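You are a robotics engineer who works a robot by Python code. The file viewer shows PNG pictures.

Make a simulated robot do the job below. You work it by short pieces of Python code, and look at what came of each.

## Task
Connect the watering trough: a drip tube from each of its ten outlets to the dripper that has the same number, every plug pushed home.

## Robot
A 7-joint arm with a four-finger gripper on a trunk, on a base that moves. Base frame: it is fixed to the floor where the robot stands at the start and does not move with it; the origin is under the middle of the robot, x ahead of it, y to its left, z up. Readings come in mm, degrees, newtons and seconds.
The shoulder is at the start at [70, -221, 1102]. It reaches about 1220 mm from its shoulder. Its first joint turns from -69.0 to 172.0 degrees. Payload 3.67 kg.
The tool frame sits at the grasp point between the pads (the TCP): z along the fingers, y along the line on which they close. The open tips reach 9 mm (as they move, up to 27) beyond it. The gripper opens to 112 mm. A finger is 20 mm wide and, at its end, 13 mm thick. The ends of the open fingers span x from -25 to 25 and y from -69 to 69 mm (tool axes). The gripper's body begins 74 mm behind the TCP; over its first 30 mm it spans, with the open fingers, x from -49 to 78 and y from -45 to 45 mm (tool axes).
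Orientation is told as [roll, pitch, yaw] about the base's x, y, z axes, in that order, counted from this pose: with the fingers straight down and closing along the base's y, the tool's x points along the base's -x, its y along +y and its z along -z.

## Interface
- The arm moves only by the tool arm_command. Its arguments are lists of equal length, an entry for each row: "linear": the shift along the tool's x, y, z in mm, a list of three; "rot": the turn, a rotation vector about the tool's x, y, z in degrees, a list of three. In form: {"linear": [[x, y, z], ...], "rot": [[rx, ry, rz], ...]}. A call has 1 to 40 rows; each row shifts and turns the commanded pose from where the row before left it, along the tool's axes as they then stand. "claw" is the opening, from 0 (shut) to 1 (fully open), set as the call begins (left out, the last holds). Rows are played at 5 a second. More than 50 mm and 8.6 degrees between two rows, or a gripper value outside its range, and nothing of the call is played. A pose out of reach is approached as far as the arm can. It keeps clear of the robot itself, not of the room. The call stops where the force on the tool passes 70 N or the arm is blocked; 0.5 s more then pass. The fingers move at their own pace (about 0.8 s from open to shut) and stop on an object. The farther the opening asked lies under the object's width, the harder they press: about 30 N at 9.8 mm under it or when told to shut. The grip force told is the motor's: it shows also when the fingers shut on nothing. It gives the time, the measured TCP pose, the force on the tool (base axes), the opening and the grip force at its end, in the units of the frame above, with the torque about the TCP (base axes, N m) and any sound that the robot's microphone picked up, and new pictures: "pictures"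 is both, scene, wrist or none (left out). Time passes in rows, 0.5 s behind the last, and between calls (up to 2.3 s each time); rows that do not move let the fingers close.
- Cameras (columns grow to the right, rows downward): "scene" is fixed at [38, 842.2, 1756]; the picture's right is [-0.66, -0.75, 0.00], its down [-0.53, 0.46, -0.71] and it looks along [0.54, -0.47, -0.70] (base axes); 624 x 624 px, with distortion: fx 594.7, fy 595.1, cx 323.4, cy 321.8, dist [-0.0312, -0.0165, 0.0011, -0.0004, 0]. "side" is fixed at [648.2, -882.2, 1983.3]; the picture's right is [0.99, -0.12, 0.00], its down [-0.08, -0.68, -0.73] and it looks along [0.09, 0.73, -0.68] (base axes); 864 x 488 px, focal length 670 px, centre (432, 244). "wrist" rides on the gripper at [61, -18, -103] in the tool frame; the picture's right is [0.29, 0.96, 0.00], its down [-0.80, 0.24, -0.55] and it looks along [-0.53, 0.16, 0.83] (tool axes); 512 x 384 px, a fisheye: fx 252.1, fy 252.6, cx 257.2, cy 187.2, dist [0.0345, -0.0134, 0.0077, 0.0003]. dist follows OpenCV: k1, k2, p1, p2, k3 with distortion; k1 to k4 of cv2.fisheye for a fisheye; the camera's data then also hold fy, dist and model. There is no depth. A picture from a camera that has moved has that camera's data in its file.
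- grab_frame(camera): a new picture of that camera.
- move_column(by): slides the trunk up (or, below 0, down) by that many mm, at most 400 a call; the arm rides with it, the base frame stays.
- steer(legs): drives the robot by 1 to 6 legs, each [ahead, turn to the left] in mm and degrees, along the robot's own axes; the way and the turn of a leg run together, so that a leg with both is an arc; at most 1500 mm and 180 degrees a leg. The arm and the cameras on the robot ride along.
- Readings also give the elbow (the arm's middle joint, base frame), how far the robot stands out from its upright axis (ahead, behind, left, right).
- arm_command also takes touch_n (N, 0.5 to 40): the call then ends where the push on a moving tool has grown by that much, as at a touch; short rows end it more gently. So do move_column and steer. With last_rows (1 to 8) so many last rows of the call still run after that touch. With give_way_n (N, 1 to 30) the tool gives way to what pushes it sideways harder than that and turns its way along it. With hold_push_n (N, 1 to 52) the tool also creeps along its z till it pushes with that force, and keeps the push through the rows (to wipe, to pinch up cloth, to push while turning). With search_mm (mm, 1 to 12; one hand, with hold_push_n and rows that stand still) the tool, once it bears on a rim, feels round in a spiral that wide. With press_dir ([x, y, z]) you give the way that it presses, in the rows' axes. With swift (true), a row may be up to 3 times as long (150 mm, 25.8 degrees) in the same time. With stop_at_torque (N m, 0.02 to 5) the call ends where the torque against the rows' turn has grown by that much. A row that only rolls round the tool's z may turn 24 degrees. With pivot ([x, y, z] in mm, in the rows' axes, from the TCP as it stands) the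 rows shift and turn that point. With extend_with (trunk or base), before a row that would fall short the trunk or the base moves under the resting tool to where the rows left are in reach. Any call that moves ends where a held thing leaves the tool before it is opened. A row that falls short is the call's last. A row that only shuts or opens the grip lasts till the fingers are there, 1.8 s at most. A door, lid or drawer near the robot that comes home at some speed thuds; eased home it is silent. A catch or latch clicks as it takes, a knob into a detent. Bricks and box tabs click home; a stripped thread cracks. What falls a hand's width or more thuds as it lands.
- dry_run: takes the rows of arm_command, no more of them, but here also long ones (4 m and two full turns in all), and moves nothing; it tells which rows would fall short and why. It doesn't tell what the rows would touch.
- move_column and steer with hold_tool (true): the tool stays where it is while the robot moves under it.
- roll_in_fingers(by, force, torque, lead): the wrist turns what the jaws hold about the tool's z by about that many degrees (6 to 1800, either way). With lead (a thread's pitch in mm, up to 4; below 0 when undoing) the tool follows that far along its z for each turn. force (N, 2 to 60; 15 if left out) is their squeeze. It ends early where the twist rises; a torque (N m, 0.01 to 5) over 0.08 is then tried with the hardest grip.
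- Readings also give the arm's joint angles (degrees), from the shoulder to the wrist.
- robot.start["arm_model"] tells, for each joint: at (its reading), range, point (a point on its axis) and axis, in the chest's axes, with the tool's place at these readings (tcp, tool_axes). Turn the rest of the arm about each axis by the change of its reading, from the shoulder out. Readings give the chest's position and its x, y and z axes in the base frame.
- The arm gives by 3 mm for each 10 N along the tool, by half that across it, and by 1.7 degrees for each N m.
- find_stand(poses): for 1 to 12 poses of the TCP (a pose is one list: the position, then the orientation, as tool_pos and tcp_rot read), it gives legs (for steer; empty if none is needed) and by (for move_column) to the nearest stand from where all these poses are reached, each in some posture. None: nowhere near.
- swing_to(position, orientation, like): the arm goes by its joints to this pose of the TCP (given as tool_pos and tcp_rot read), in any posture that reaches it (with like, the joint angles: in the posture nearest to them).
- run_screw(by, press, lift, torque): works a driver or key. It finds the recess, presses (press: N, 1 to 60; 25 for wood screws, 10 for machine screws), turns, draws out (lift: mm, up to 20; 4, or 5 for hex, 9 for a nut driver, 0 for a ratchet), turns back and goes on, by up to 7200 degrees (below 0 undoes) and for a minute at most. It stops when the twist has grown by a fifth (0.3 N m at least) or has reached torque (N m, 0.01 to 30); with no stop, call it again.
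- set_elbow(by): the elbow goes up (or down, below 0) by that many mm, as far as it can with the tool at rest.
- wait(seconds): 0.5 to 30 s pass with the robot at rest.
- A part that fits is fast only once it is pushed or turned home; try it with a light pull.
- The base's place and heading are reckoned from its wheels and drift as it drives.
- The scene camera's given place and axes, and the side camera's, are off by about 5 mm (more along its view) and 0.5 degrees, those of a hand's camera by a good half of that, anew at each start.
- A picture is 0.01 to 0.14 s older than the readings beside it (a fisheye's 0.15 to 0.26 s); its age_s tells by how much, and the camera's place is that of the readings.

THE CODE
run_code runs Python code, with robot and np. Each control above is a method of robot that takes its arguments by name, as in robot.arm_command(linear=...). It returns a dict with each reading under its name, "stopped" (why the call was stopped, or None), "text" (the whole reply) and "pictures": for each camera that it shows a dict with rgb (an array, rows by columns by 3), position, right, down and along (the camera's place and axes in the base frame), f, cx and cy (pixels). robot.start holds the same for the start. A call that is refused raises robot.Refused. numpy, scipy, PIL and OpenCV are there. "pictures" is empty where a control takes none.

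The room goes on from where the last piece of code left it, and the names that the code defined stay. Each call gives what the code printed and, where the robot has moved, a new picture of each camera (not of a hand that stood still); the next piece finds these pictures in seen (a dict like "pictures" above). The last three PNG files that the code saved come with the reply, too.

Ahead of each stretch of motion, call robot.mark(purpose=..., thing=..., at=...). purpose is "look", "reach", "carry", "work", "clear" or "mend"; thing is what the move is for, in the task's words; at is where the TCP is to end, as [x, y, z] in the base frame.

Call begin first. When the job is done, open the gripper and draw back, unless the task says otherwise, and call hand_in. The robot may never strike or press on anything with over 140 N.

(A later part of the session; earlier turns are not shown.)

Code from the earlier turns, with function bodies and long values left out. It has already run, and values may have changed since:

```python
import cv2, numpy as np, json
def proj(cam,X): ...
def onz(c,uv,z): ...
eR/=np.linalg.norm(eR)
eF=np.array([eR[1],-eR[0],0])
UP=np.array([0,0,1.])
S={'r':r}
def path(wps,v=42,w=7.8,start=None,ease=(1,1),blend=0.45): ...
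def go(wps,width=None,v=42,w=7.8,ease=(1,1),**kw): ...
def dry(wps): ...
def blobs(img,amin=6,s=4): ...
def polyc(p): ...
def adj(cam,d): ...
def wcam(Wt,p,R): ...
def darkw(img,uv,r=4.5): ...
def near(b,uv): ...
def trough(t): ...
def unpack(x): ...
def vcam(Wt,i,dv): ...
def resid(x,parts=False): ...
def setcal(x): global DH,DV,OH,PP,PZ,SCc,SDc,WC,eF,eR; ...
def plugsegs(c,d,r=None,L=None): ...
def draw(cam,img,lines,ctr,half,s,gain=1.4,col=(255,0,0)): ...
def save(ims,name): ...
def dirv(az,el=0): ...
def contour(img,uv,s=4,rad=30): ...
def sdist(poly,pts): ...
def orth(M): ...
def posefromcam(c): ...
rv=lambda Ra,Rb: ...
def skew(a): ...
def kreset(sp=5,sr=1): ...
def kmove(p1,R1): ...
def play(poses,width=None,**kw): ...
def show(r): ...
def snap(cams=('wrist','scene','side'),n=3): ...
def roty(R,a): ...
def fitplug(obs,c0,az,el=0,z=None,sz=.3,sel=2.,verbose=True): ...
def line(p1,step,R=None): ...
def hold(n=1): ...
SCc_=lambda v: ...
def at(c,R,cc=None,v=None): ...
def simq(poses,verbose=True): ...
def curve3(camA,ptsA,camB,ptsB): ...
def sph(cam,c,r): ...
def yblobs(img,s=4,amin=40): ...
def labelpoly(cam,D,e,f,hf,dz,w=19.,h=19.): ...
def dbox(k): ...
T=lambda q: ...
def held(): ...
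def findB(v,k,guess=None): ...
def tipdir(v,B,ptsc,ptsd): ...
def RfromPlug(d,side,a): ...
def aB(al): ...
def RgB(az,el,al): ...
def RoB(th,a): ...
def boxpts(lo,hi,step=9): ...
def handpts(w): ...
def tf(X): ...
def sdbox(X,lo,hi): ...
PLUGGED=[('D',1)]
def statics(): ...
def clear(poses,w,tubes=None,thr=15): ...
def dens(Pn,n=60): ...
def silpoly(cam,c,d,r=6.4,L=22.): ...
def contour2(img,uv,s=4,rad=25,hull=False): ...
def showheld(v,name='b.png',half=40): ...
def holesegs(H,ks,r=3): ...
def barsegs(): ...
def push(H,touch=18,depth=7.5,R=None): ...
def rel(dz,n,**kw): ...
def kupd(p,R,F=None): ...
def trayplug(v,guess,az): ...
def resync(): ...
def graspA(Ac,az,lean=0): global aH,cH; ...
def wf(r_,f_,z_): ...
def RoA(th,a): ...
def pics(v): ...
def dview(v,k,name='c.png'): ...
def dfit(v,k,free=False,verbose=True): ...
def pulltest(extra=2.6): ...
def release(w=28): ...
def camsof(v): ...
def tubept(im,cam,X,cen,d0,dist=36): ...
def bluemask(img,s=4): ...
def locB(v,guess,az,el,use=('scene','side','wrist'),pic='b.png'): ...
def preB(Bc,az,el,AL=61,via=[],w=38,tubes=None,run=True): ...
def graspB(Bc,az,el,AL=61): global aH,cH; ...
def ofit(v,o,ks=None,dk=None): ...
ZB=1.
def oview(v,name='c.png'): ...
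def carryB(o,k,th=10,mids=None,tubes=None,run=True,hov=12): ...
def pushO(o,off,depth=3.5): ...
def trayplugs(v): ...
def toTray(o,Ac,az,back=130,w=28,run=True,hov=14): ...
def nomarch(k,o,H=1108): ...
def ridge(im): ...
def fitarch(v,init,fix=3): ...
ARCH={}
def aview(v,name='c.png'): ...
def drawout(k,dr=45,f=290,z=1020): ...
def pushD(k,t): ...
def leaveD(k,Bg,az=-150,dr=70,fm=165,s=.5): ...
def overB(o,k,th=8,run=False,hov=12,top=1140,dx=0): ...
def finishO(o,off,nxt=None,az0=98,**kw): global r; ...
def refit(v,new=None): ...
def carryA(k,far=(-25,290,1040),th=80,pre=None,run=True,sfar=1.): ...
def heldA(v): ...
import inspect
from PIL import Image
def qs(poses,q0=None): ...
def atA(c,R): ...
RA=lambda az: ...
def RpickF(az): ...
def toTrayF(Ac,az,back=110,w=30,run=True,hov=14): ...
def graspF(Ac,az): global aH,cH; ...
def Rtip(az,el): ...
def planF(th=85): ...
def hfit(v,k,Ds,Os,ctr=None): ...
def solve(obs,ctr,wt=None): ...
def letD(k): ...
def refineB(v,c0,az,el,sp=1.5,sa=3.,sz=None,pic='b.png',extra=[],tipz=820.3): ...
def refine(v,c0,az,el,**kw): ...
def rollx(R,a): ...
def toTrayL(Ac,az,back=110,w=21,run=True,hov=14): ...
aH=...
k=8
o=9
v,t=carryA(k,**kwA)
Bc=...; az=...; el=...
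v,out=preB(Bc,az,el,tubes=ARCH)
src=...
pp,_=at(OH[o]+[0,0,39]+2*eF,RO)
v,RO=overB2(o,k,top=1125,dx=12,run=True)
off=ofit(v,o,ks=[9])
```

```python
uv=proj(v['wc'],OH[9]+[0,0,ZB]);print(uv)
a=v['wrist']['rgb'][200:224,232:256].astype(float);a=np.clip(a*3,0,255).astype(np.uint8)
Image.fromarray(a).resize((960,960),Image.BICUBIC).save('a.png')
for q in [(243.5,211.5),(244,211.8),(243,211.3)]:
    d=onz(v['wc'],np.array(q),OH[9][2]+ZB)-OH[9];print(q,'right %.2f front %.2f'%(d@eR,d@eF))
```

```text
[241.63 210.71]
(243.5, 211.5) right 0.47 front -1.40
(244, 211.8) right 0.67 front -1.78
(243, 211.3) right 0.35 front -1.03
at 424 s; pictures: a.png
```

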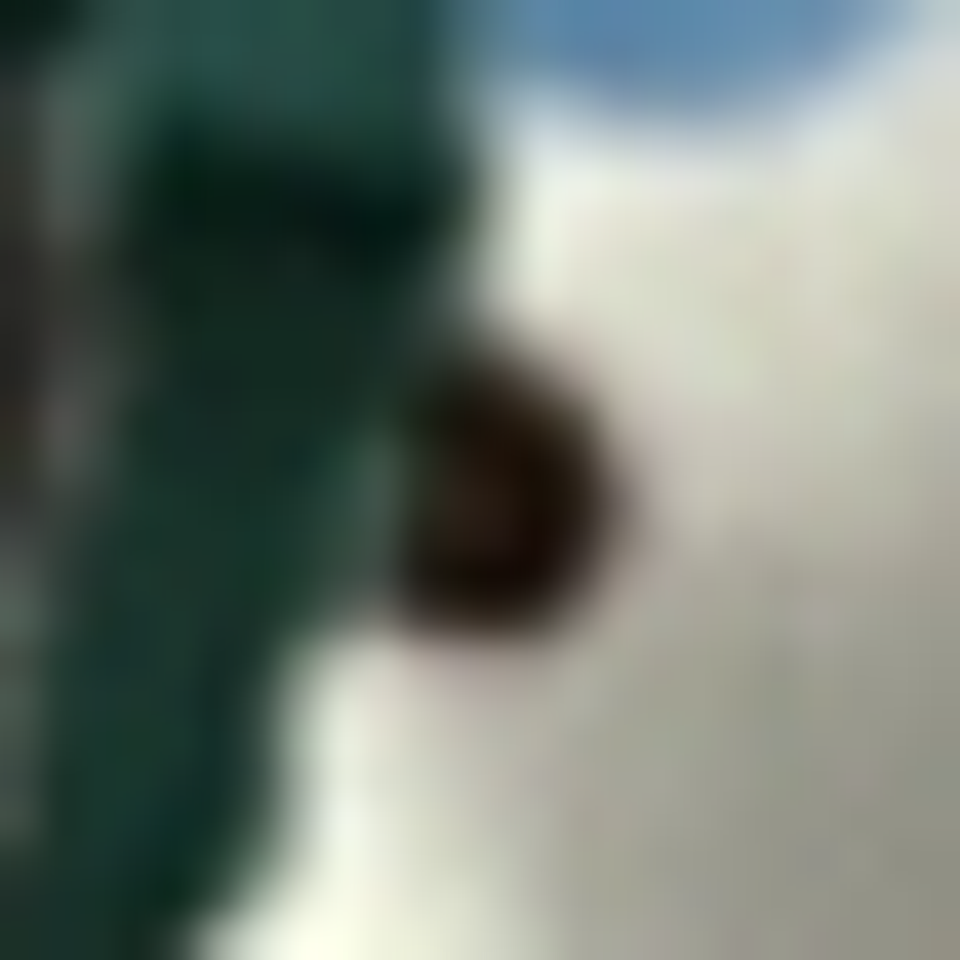

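```python
n0=len(PLUGGED)
finishO(o,0.7*eR-1.35*eF)
v=snap();pics(v)
if len(PLUGGED)>n0:
    p1=S['p']-120*S['R'][:,2]
    wpsE=[(S['p']-40*S['R'][:,2],S['R'],24),(p1,S['R']),(p1+60*eR+150*eF+[0,0,50],S['R'])]
    refit(v,None)
    clear(path(wpsE),70,ARCH,thr=25);simq(path(wpsE));dry(wpsE);print(tf(wpsE[-1][0]))
```

```text
t 427.4 pos [843.7 410.6 985.8] err [-0.88 -1.01  8.05] 0.45 F [1.3, -0.7, 13.1] T [0.05, 0.02, -0.03] w 13.0 29.9 q [89, 65, 82, 82, 142, 33, -61] elb [628, -201, 1166] stop: None
    heard: snap
plug centre: right 0.6 front 1.0 up 11.6 F right 1.0 front -1.1 up 13.1
t 428.2 pos [843.9 411.  985.9] err [-0.67 -0.61 -2.9 ] 0.21 F [0.4, -0.1, -5.4] T [-0.08, 0.01, 0.03] w 13.0 29.4 q [90, 65, 81, 83, 141, 33, -60] elb [628, -198, 1167] stop: None
pull 5.4 N, rose 0.1
t 429.6 pos [843.7 411.9 985.6] err [-0.85  0.3  -3.19] 0.14 F [0.2, -0.4, 0.5] T [0.04, -0.01, 0.02] w 27.9 0.0 q [89, 65, 81, 83, 142, 33, -60] elb [625, -200, 1166] stop: None
    mean force: [-0.45, -0.35, -0.77]
clear(10 rows): {('fing', 'bar'): (12.5, 0)}
min [ 89.  65.  83.  83. 127.  34. -60.] max [ 96.  91.  87. 112. 141.  40. -43.] err 1.7053025658242404e-15
every row is in reach
[ 380.73   62.94 1092.52]
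at 430 s; pictures: scene, wrist, side, a.png, b.png
```

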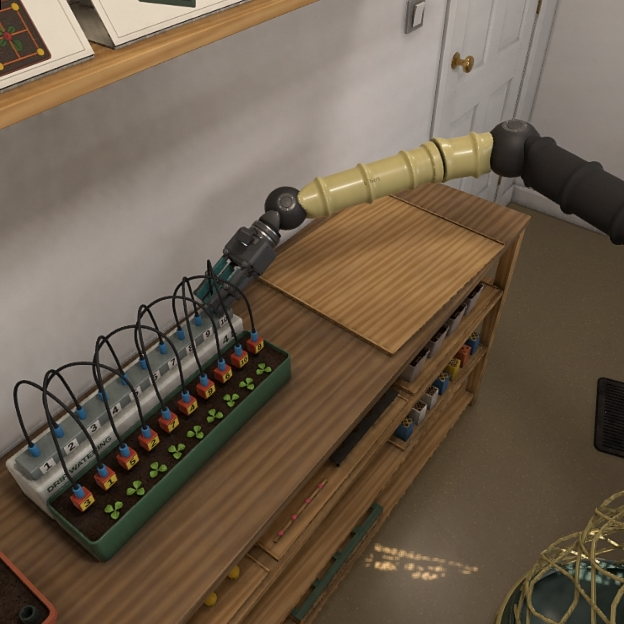

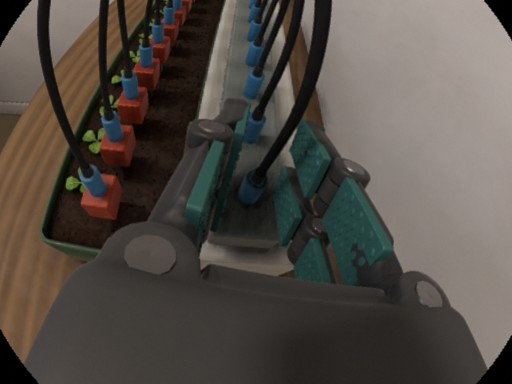

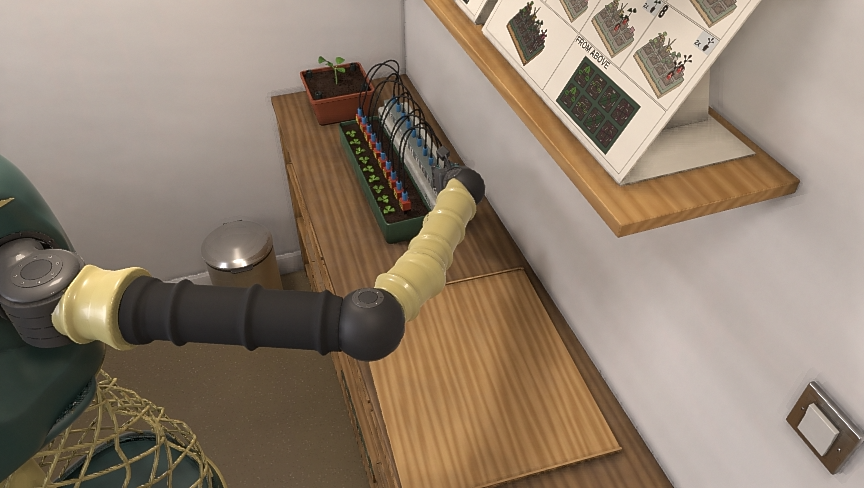

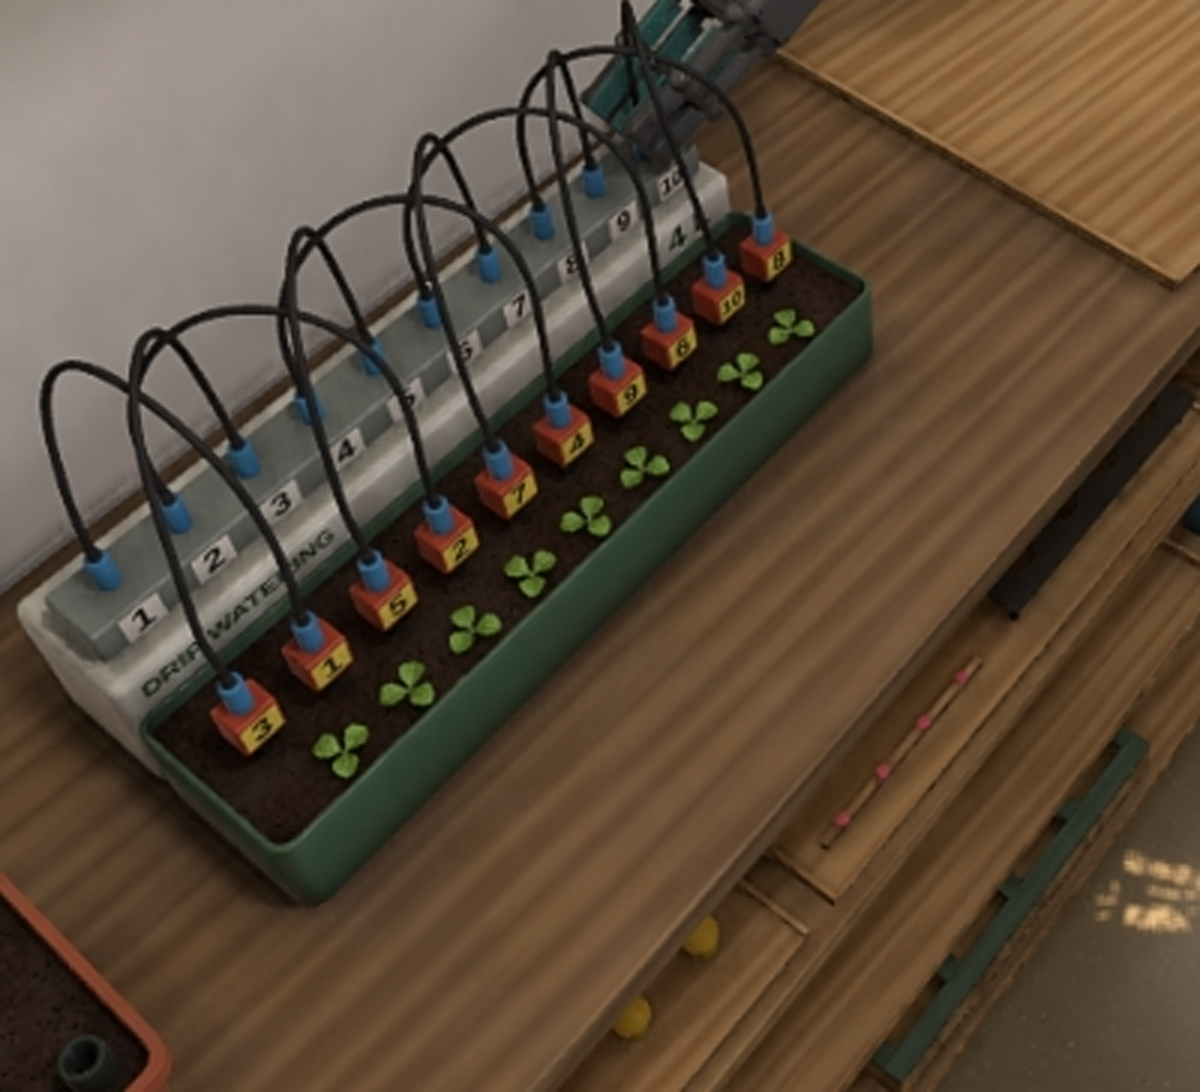

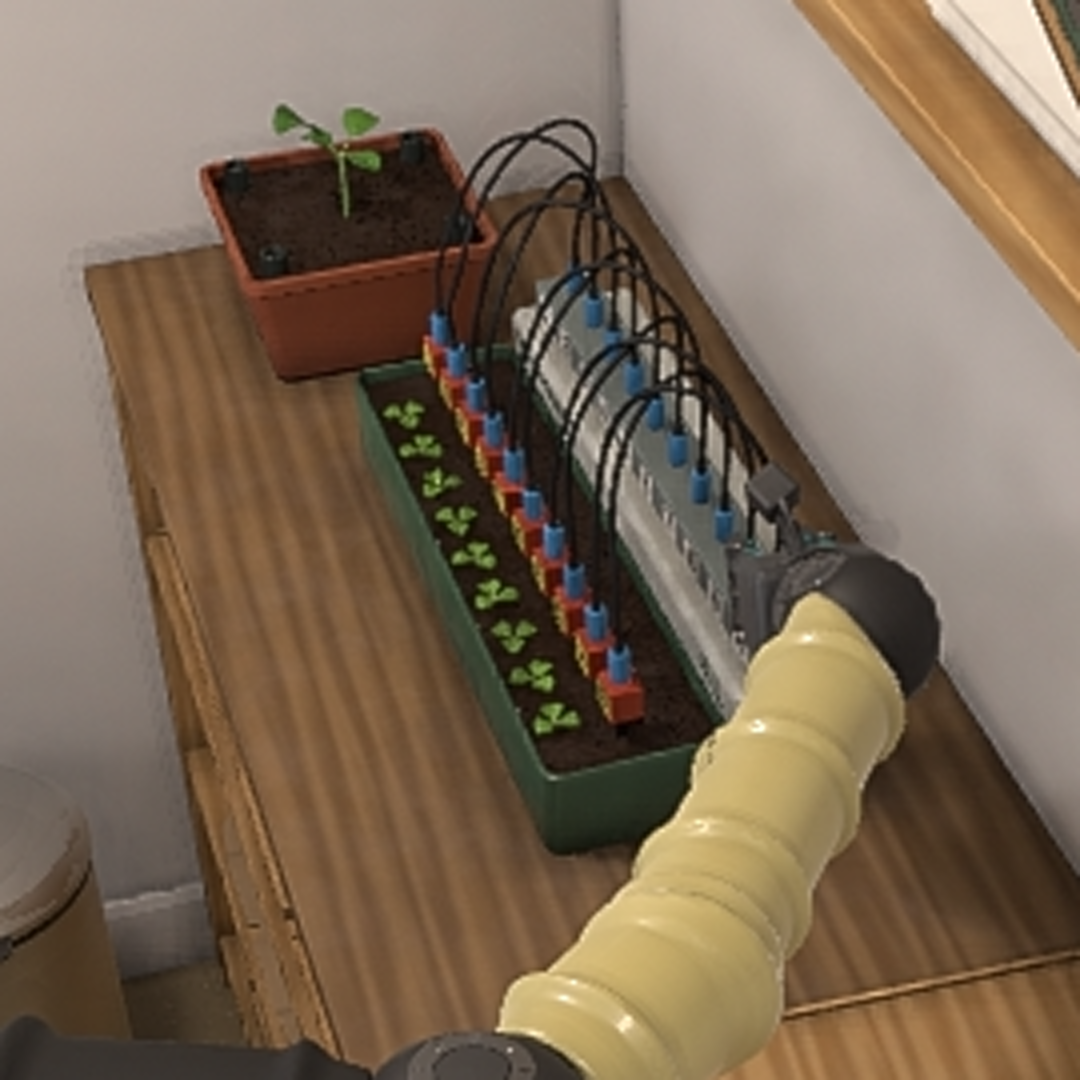

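```python
clear(path(wpsE),84,ARCH,thr=25)
robot.mark(purpose='clear',thing='watering trough',at=[float(q) for q in wpsE[-1][0]])
r=go(wpsE,width=84)
v=snap(n=5);pics(v)
Image.fromarray(v['wrist']['rgb']).resize((1280,960),Image.BICUBIC).save('c.png')
```

```text
clear(10 rows): {('fing', 'bar'): (18.8, 0)}
t 432.0 pos [ 720.6  213.7 1097.5] err [ 2.66 -2.4   4.98] 0.19 F [0.2, -0.1, -0.1] T [0.02, 0.02, 0.02] w 83.4 0.1 q [102, 91, 81, 112, 128, 40, -42] elb [523, -409, 1175] stop: None
at 432 s; pictures: scene, wrist, side, a.png, b.png, c.png
```

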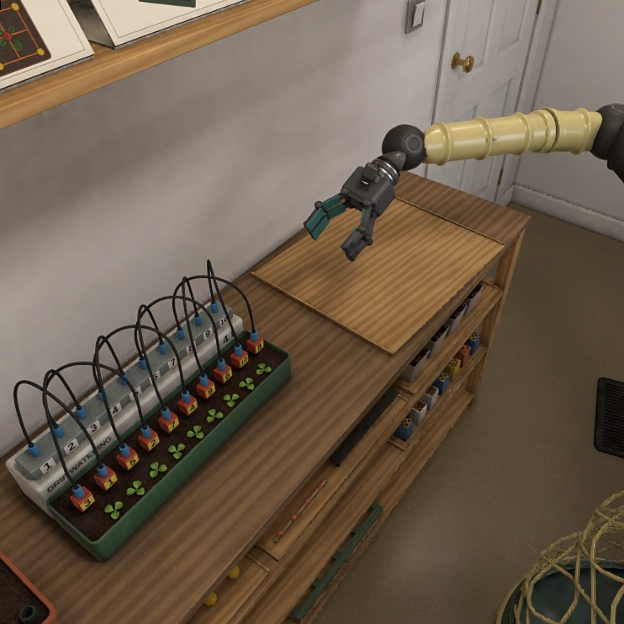

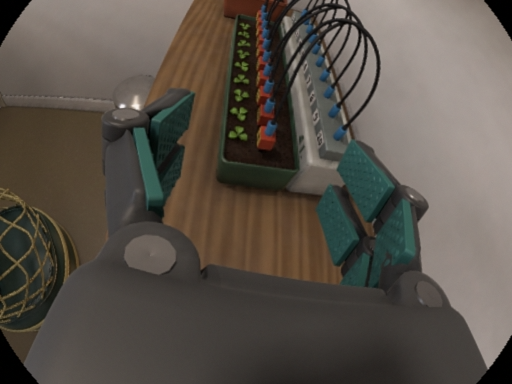

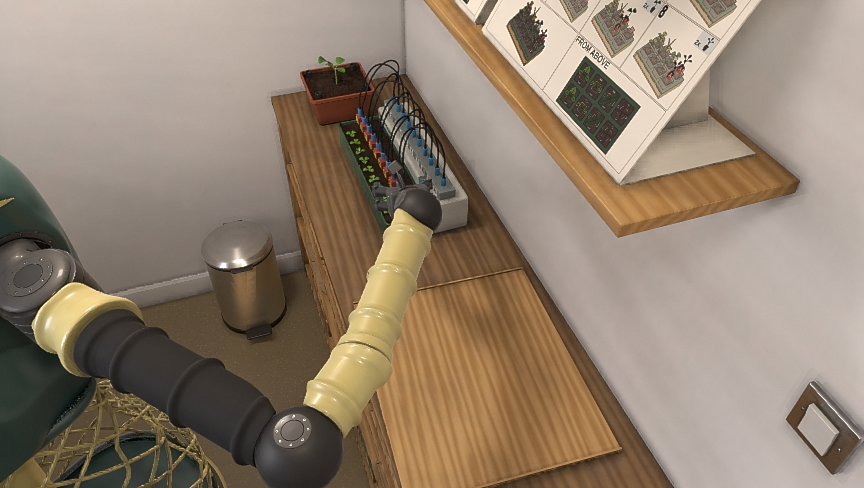

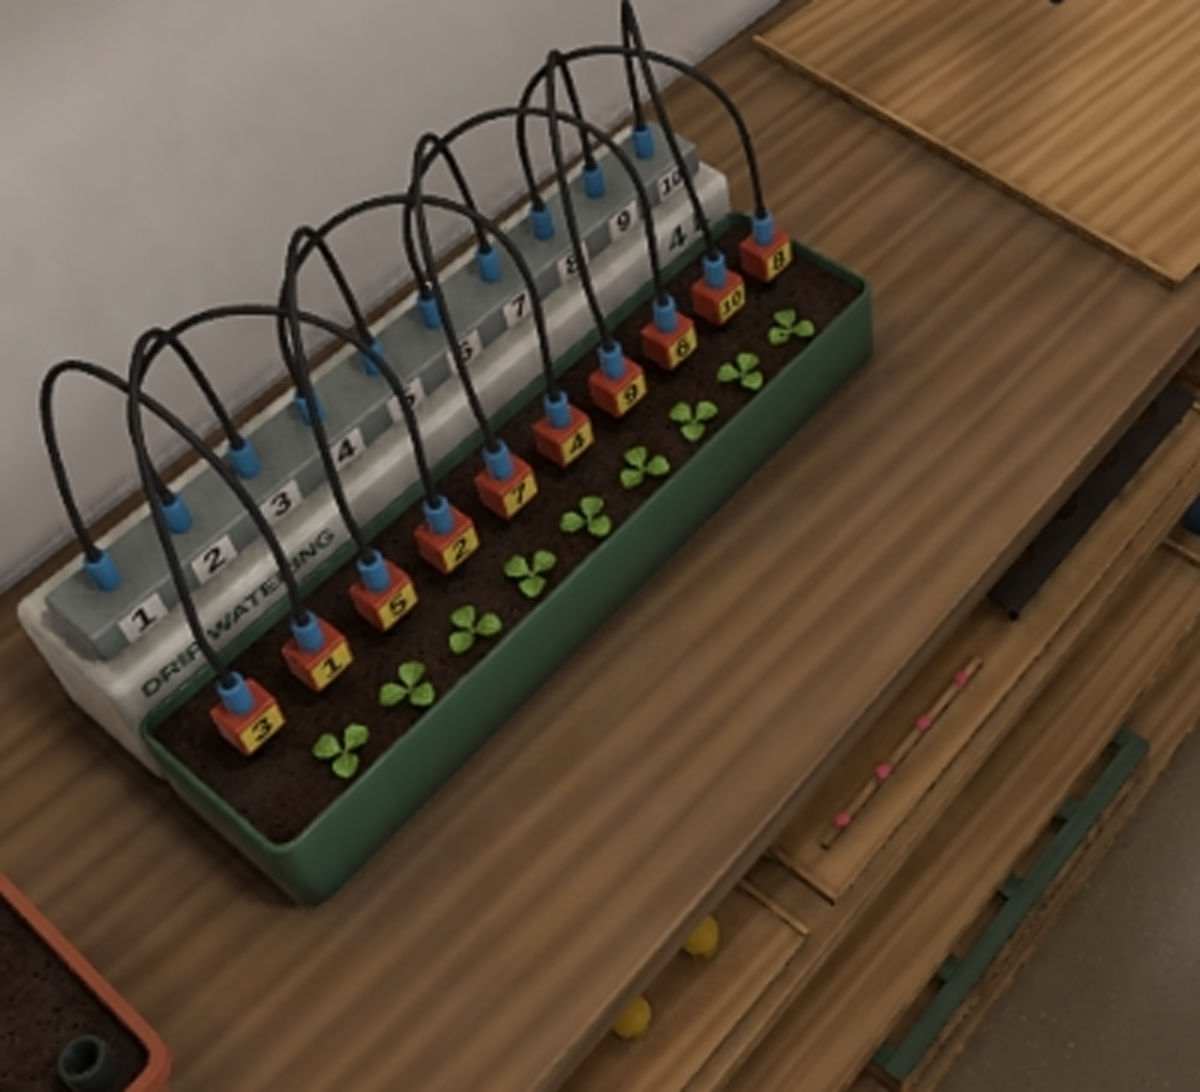

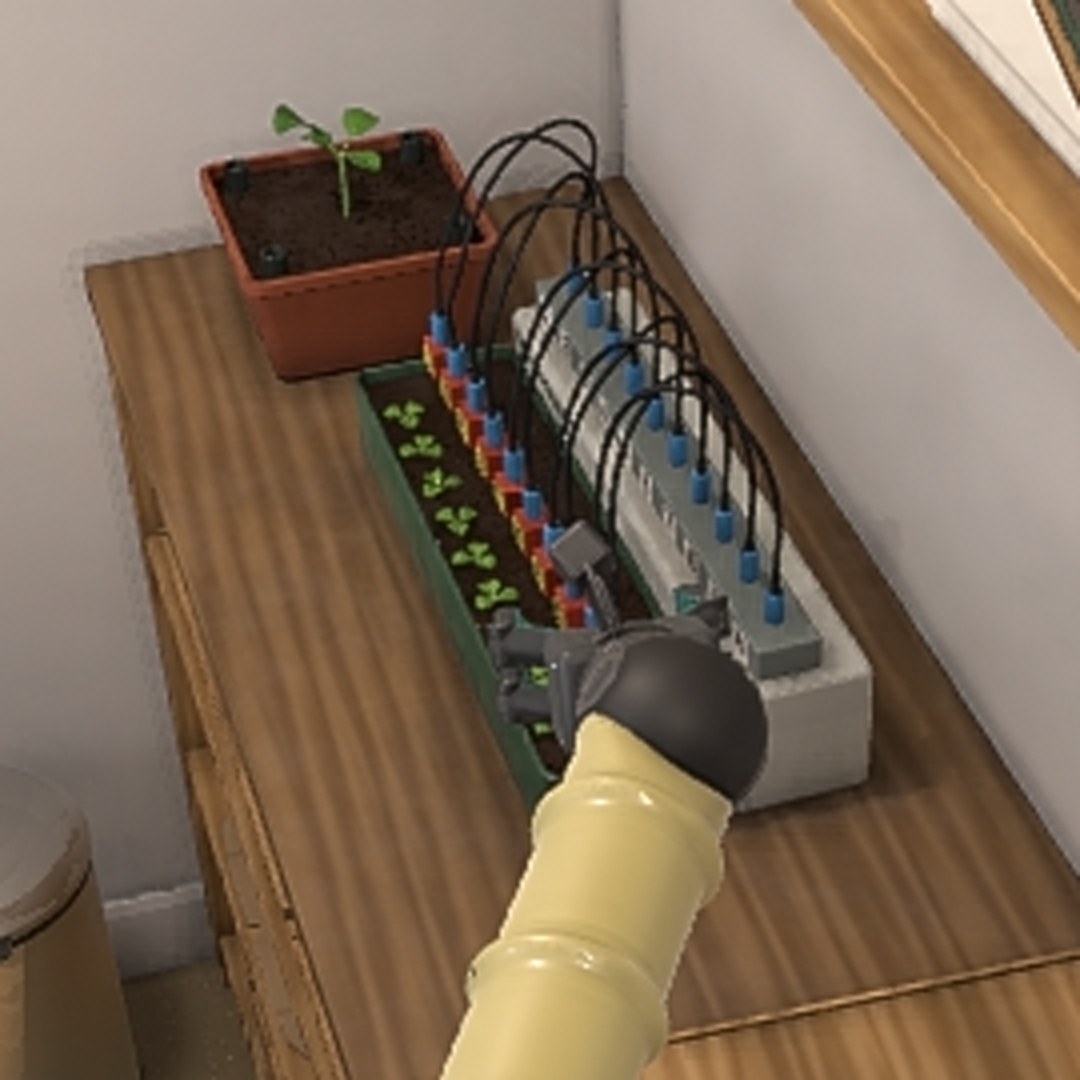

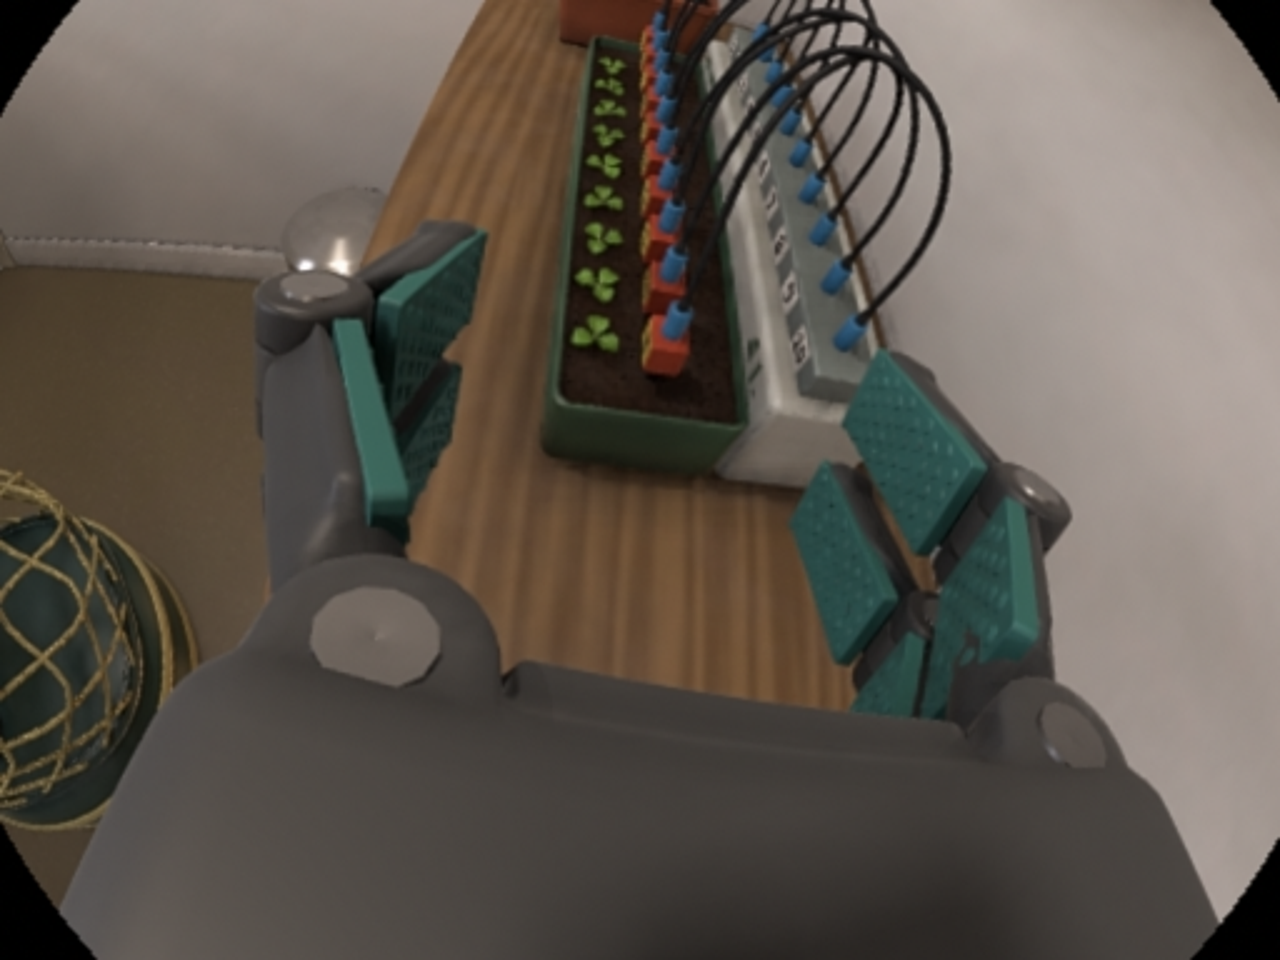

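```python
for name,cam in (('scene',SCc),('side',SDc)):
    b=blobs(v[name]['rgb'],6)
    for ty,H in (('D',DH),('O',OH)):
        res=[]
        for j in range(10):
            a0=proj(cam,H[j]+[0,0,11]);a1=proj(cam,H[j]+[0,0,12]);q=near(b,a0);u=a1-a0
            res.append(round(float((q[:2]-a0)@u/(u@u)),1) if np.hypot(*(q[:2]-a0))<3.5 else None)
        print(name,ty,res)
ims=[draw(SCc,v['scene']['rgb'],plugsegs(H[j]+[0,0,11.2],-UP,6.2,22.4)[:2],proj(SCc,H[j]+[0,0,8]),12,8,gain=1.6) for H in (OH,DH) for j in range(10)]
Image.fromarray(np.vstack([np.hstack(ims[i:i+5]) for i in range(0,20,5)])).save('a.png')
Image.fromarray(np.clip(v['scene']['rgb'][250:530,0:290].astype(float)*1.3,0,255).astype(np.uint8)).resize((1450,1400),Image.LANCZOS).save('b.png')
print(len(set(PLUGGED)),sorted(set(PLUGGED)))
```

```text
scene D [-2.5, -3.5, -2.2, -2.5, -1.5, -1.7, -0.7, -1.1, -1.3, -1.8]
scene O [-2.5, -3.9, -3.0, -1.4, 3.6, -3.8, -2.7, -3.1, -2.9, -2.7]
side D [0.7, 0.9, 1.3, 0.7, 0.8, 0.3, 4.4, None, 3.2, None]
side O [-4.5, -8.2, None, -0.9, -2.6, -1.3, 0.1, -0.8, -2.4, -2.2]
20 [('D', 0), ('D', 1), ('D', 2), ('D', 3), ('D', 4), ('D', 5), ('D', 6), ('D', 7), ('D', 8), ('D', 9), ('O', 0), ('O', 1), ('O', 2), ('O', 3), ('O', 4), ('O', 5), ('O', 6), ('O', 7), ('O', 8), ('O', 9)]
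at 432 s; pictures: a.png, b.png
```

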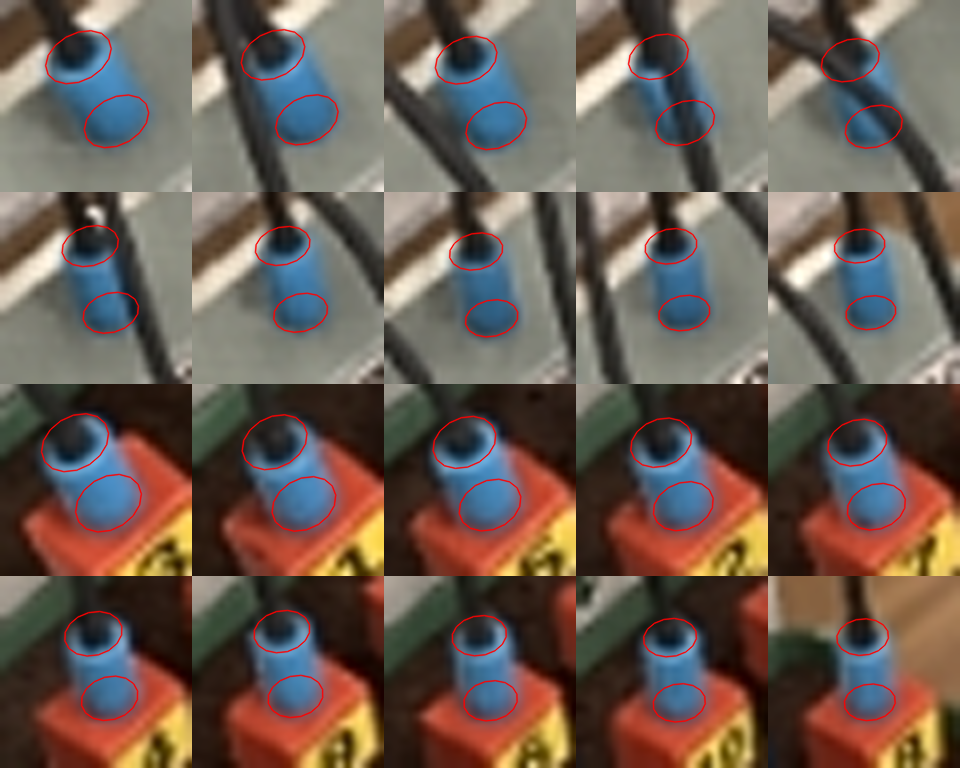

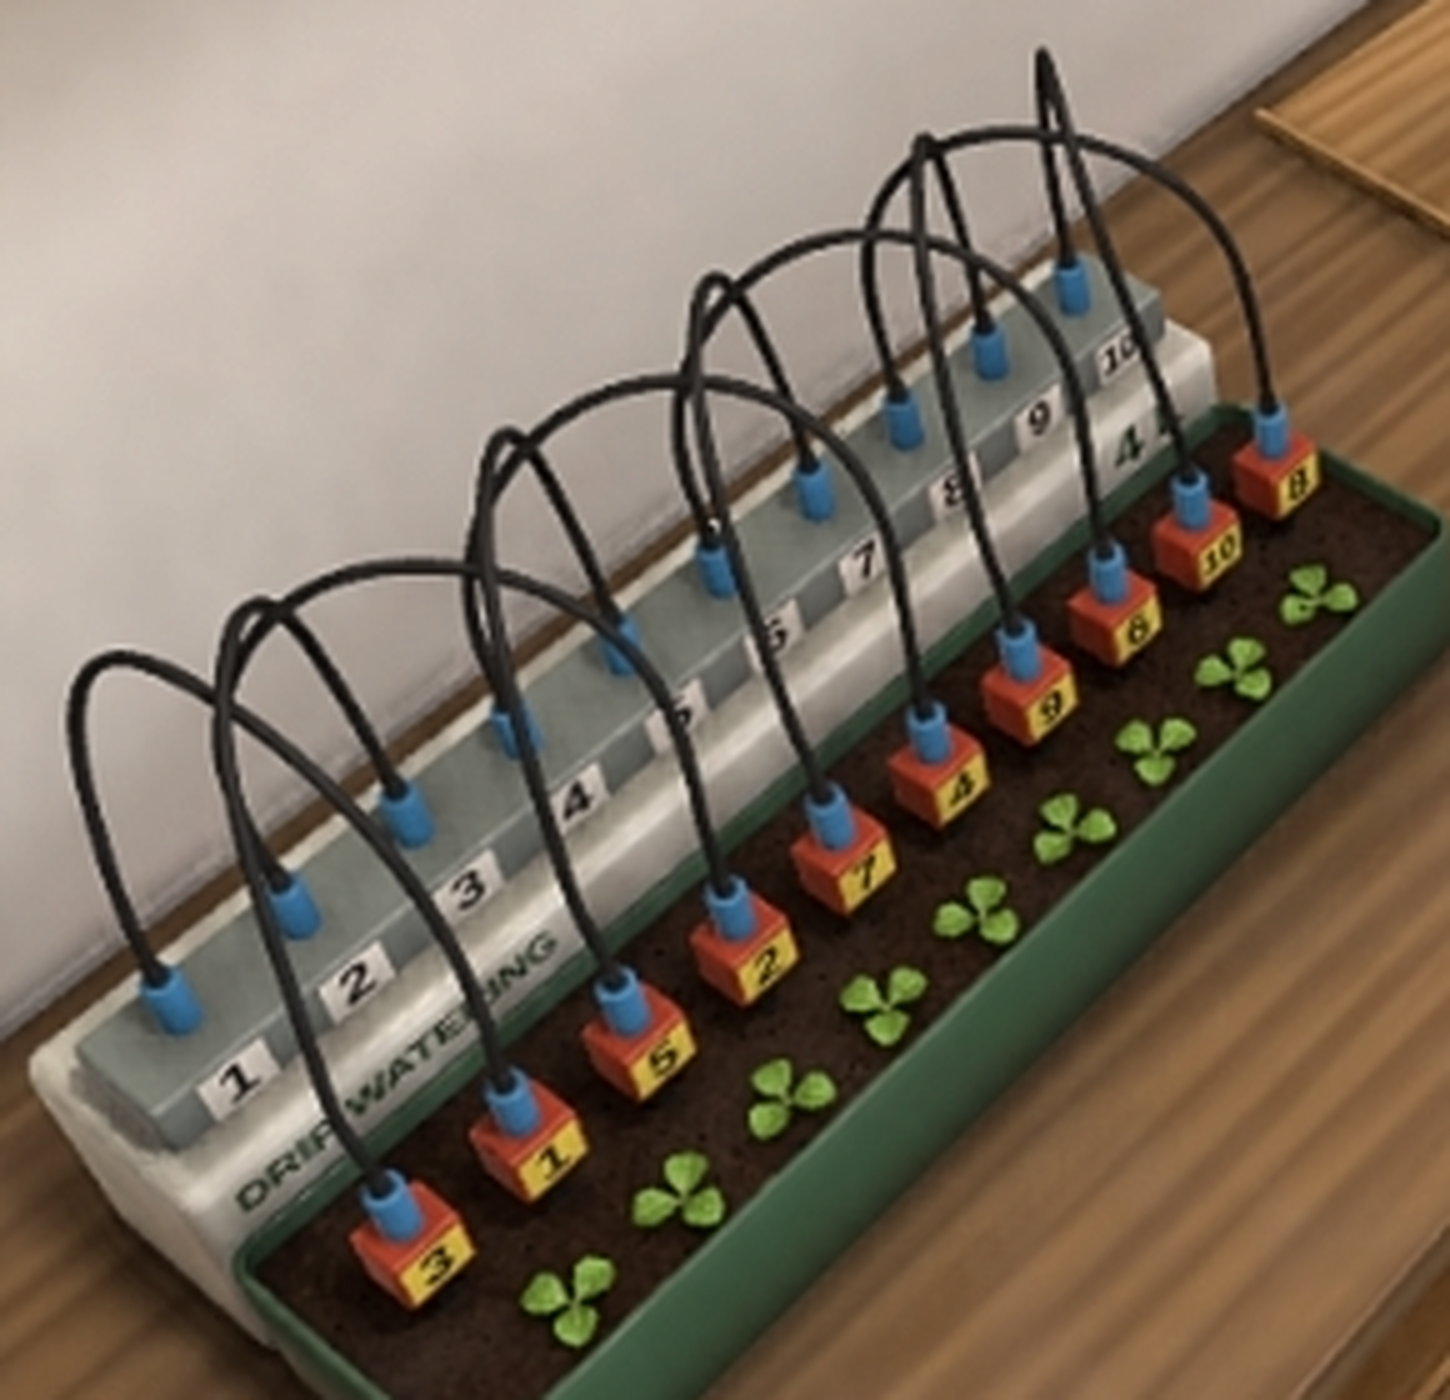

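Request:
hand_in()

```text
Handed in.
```

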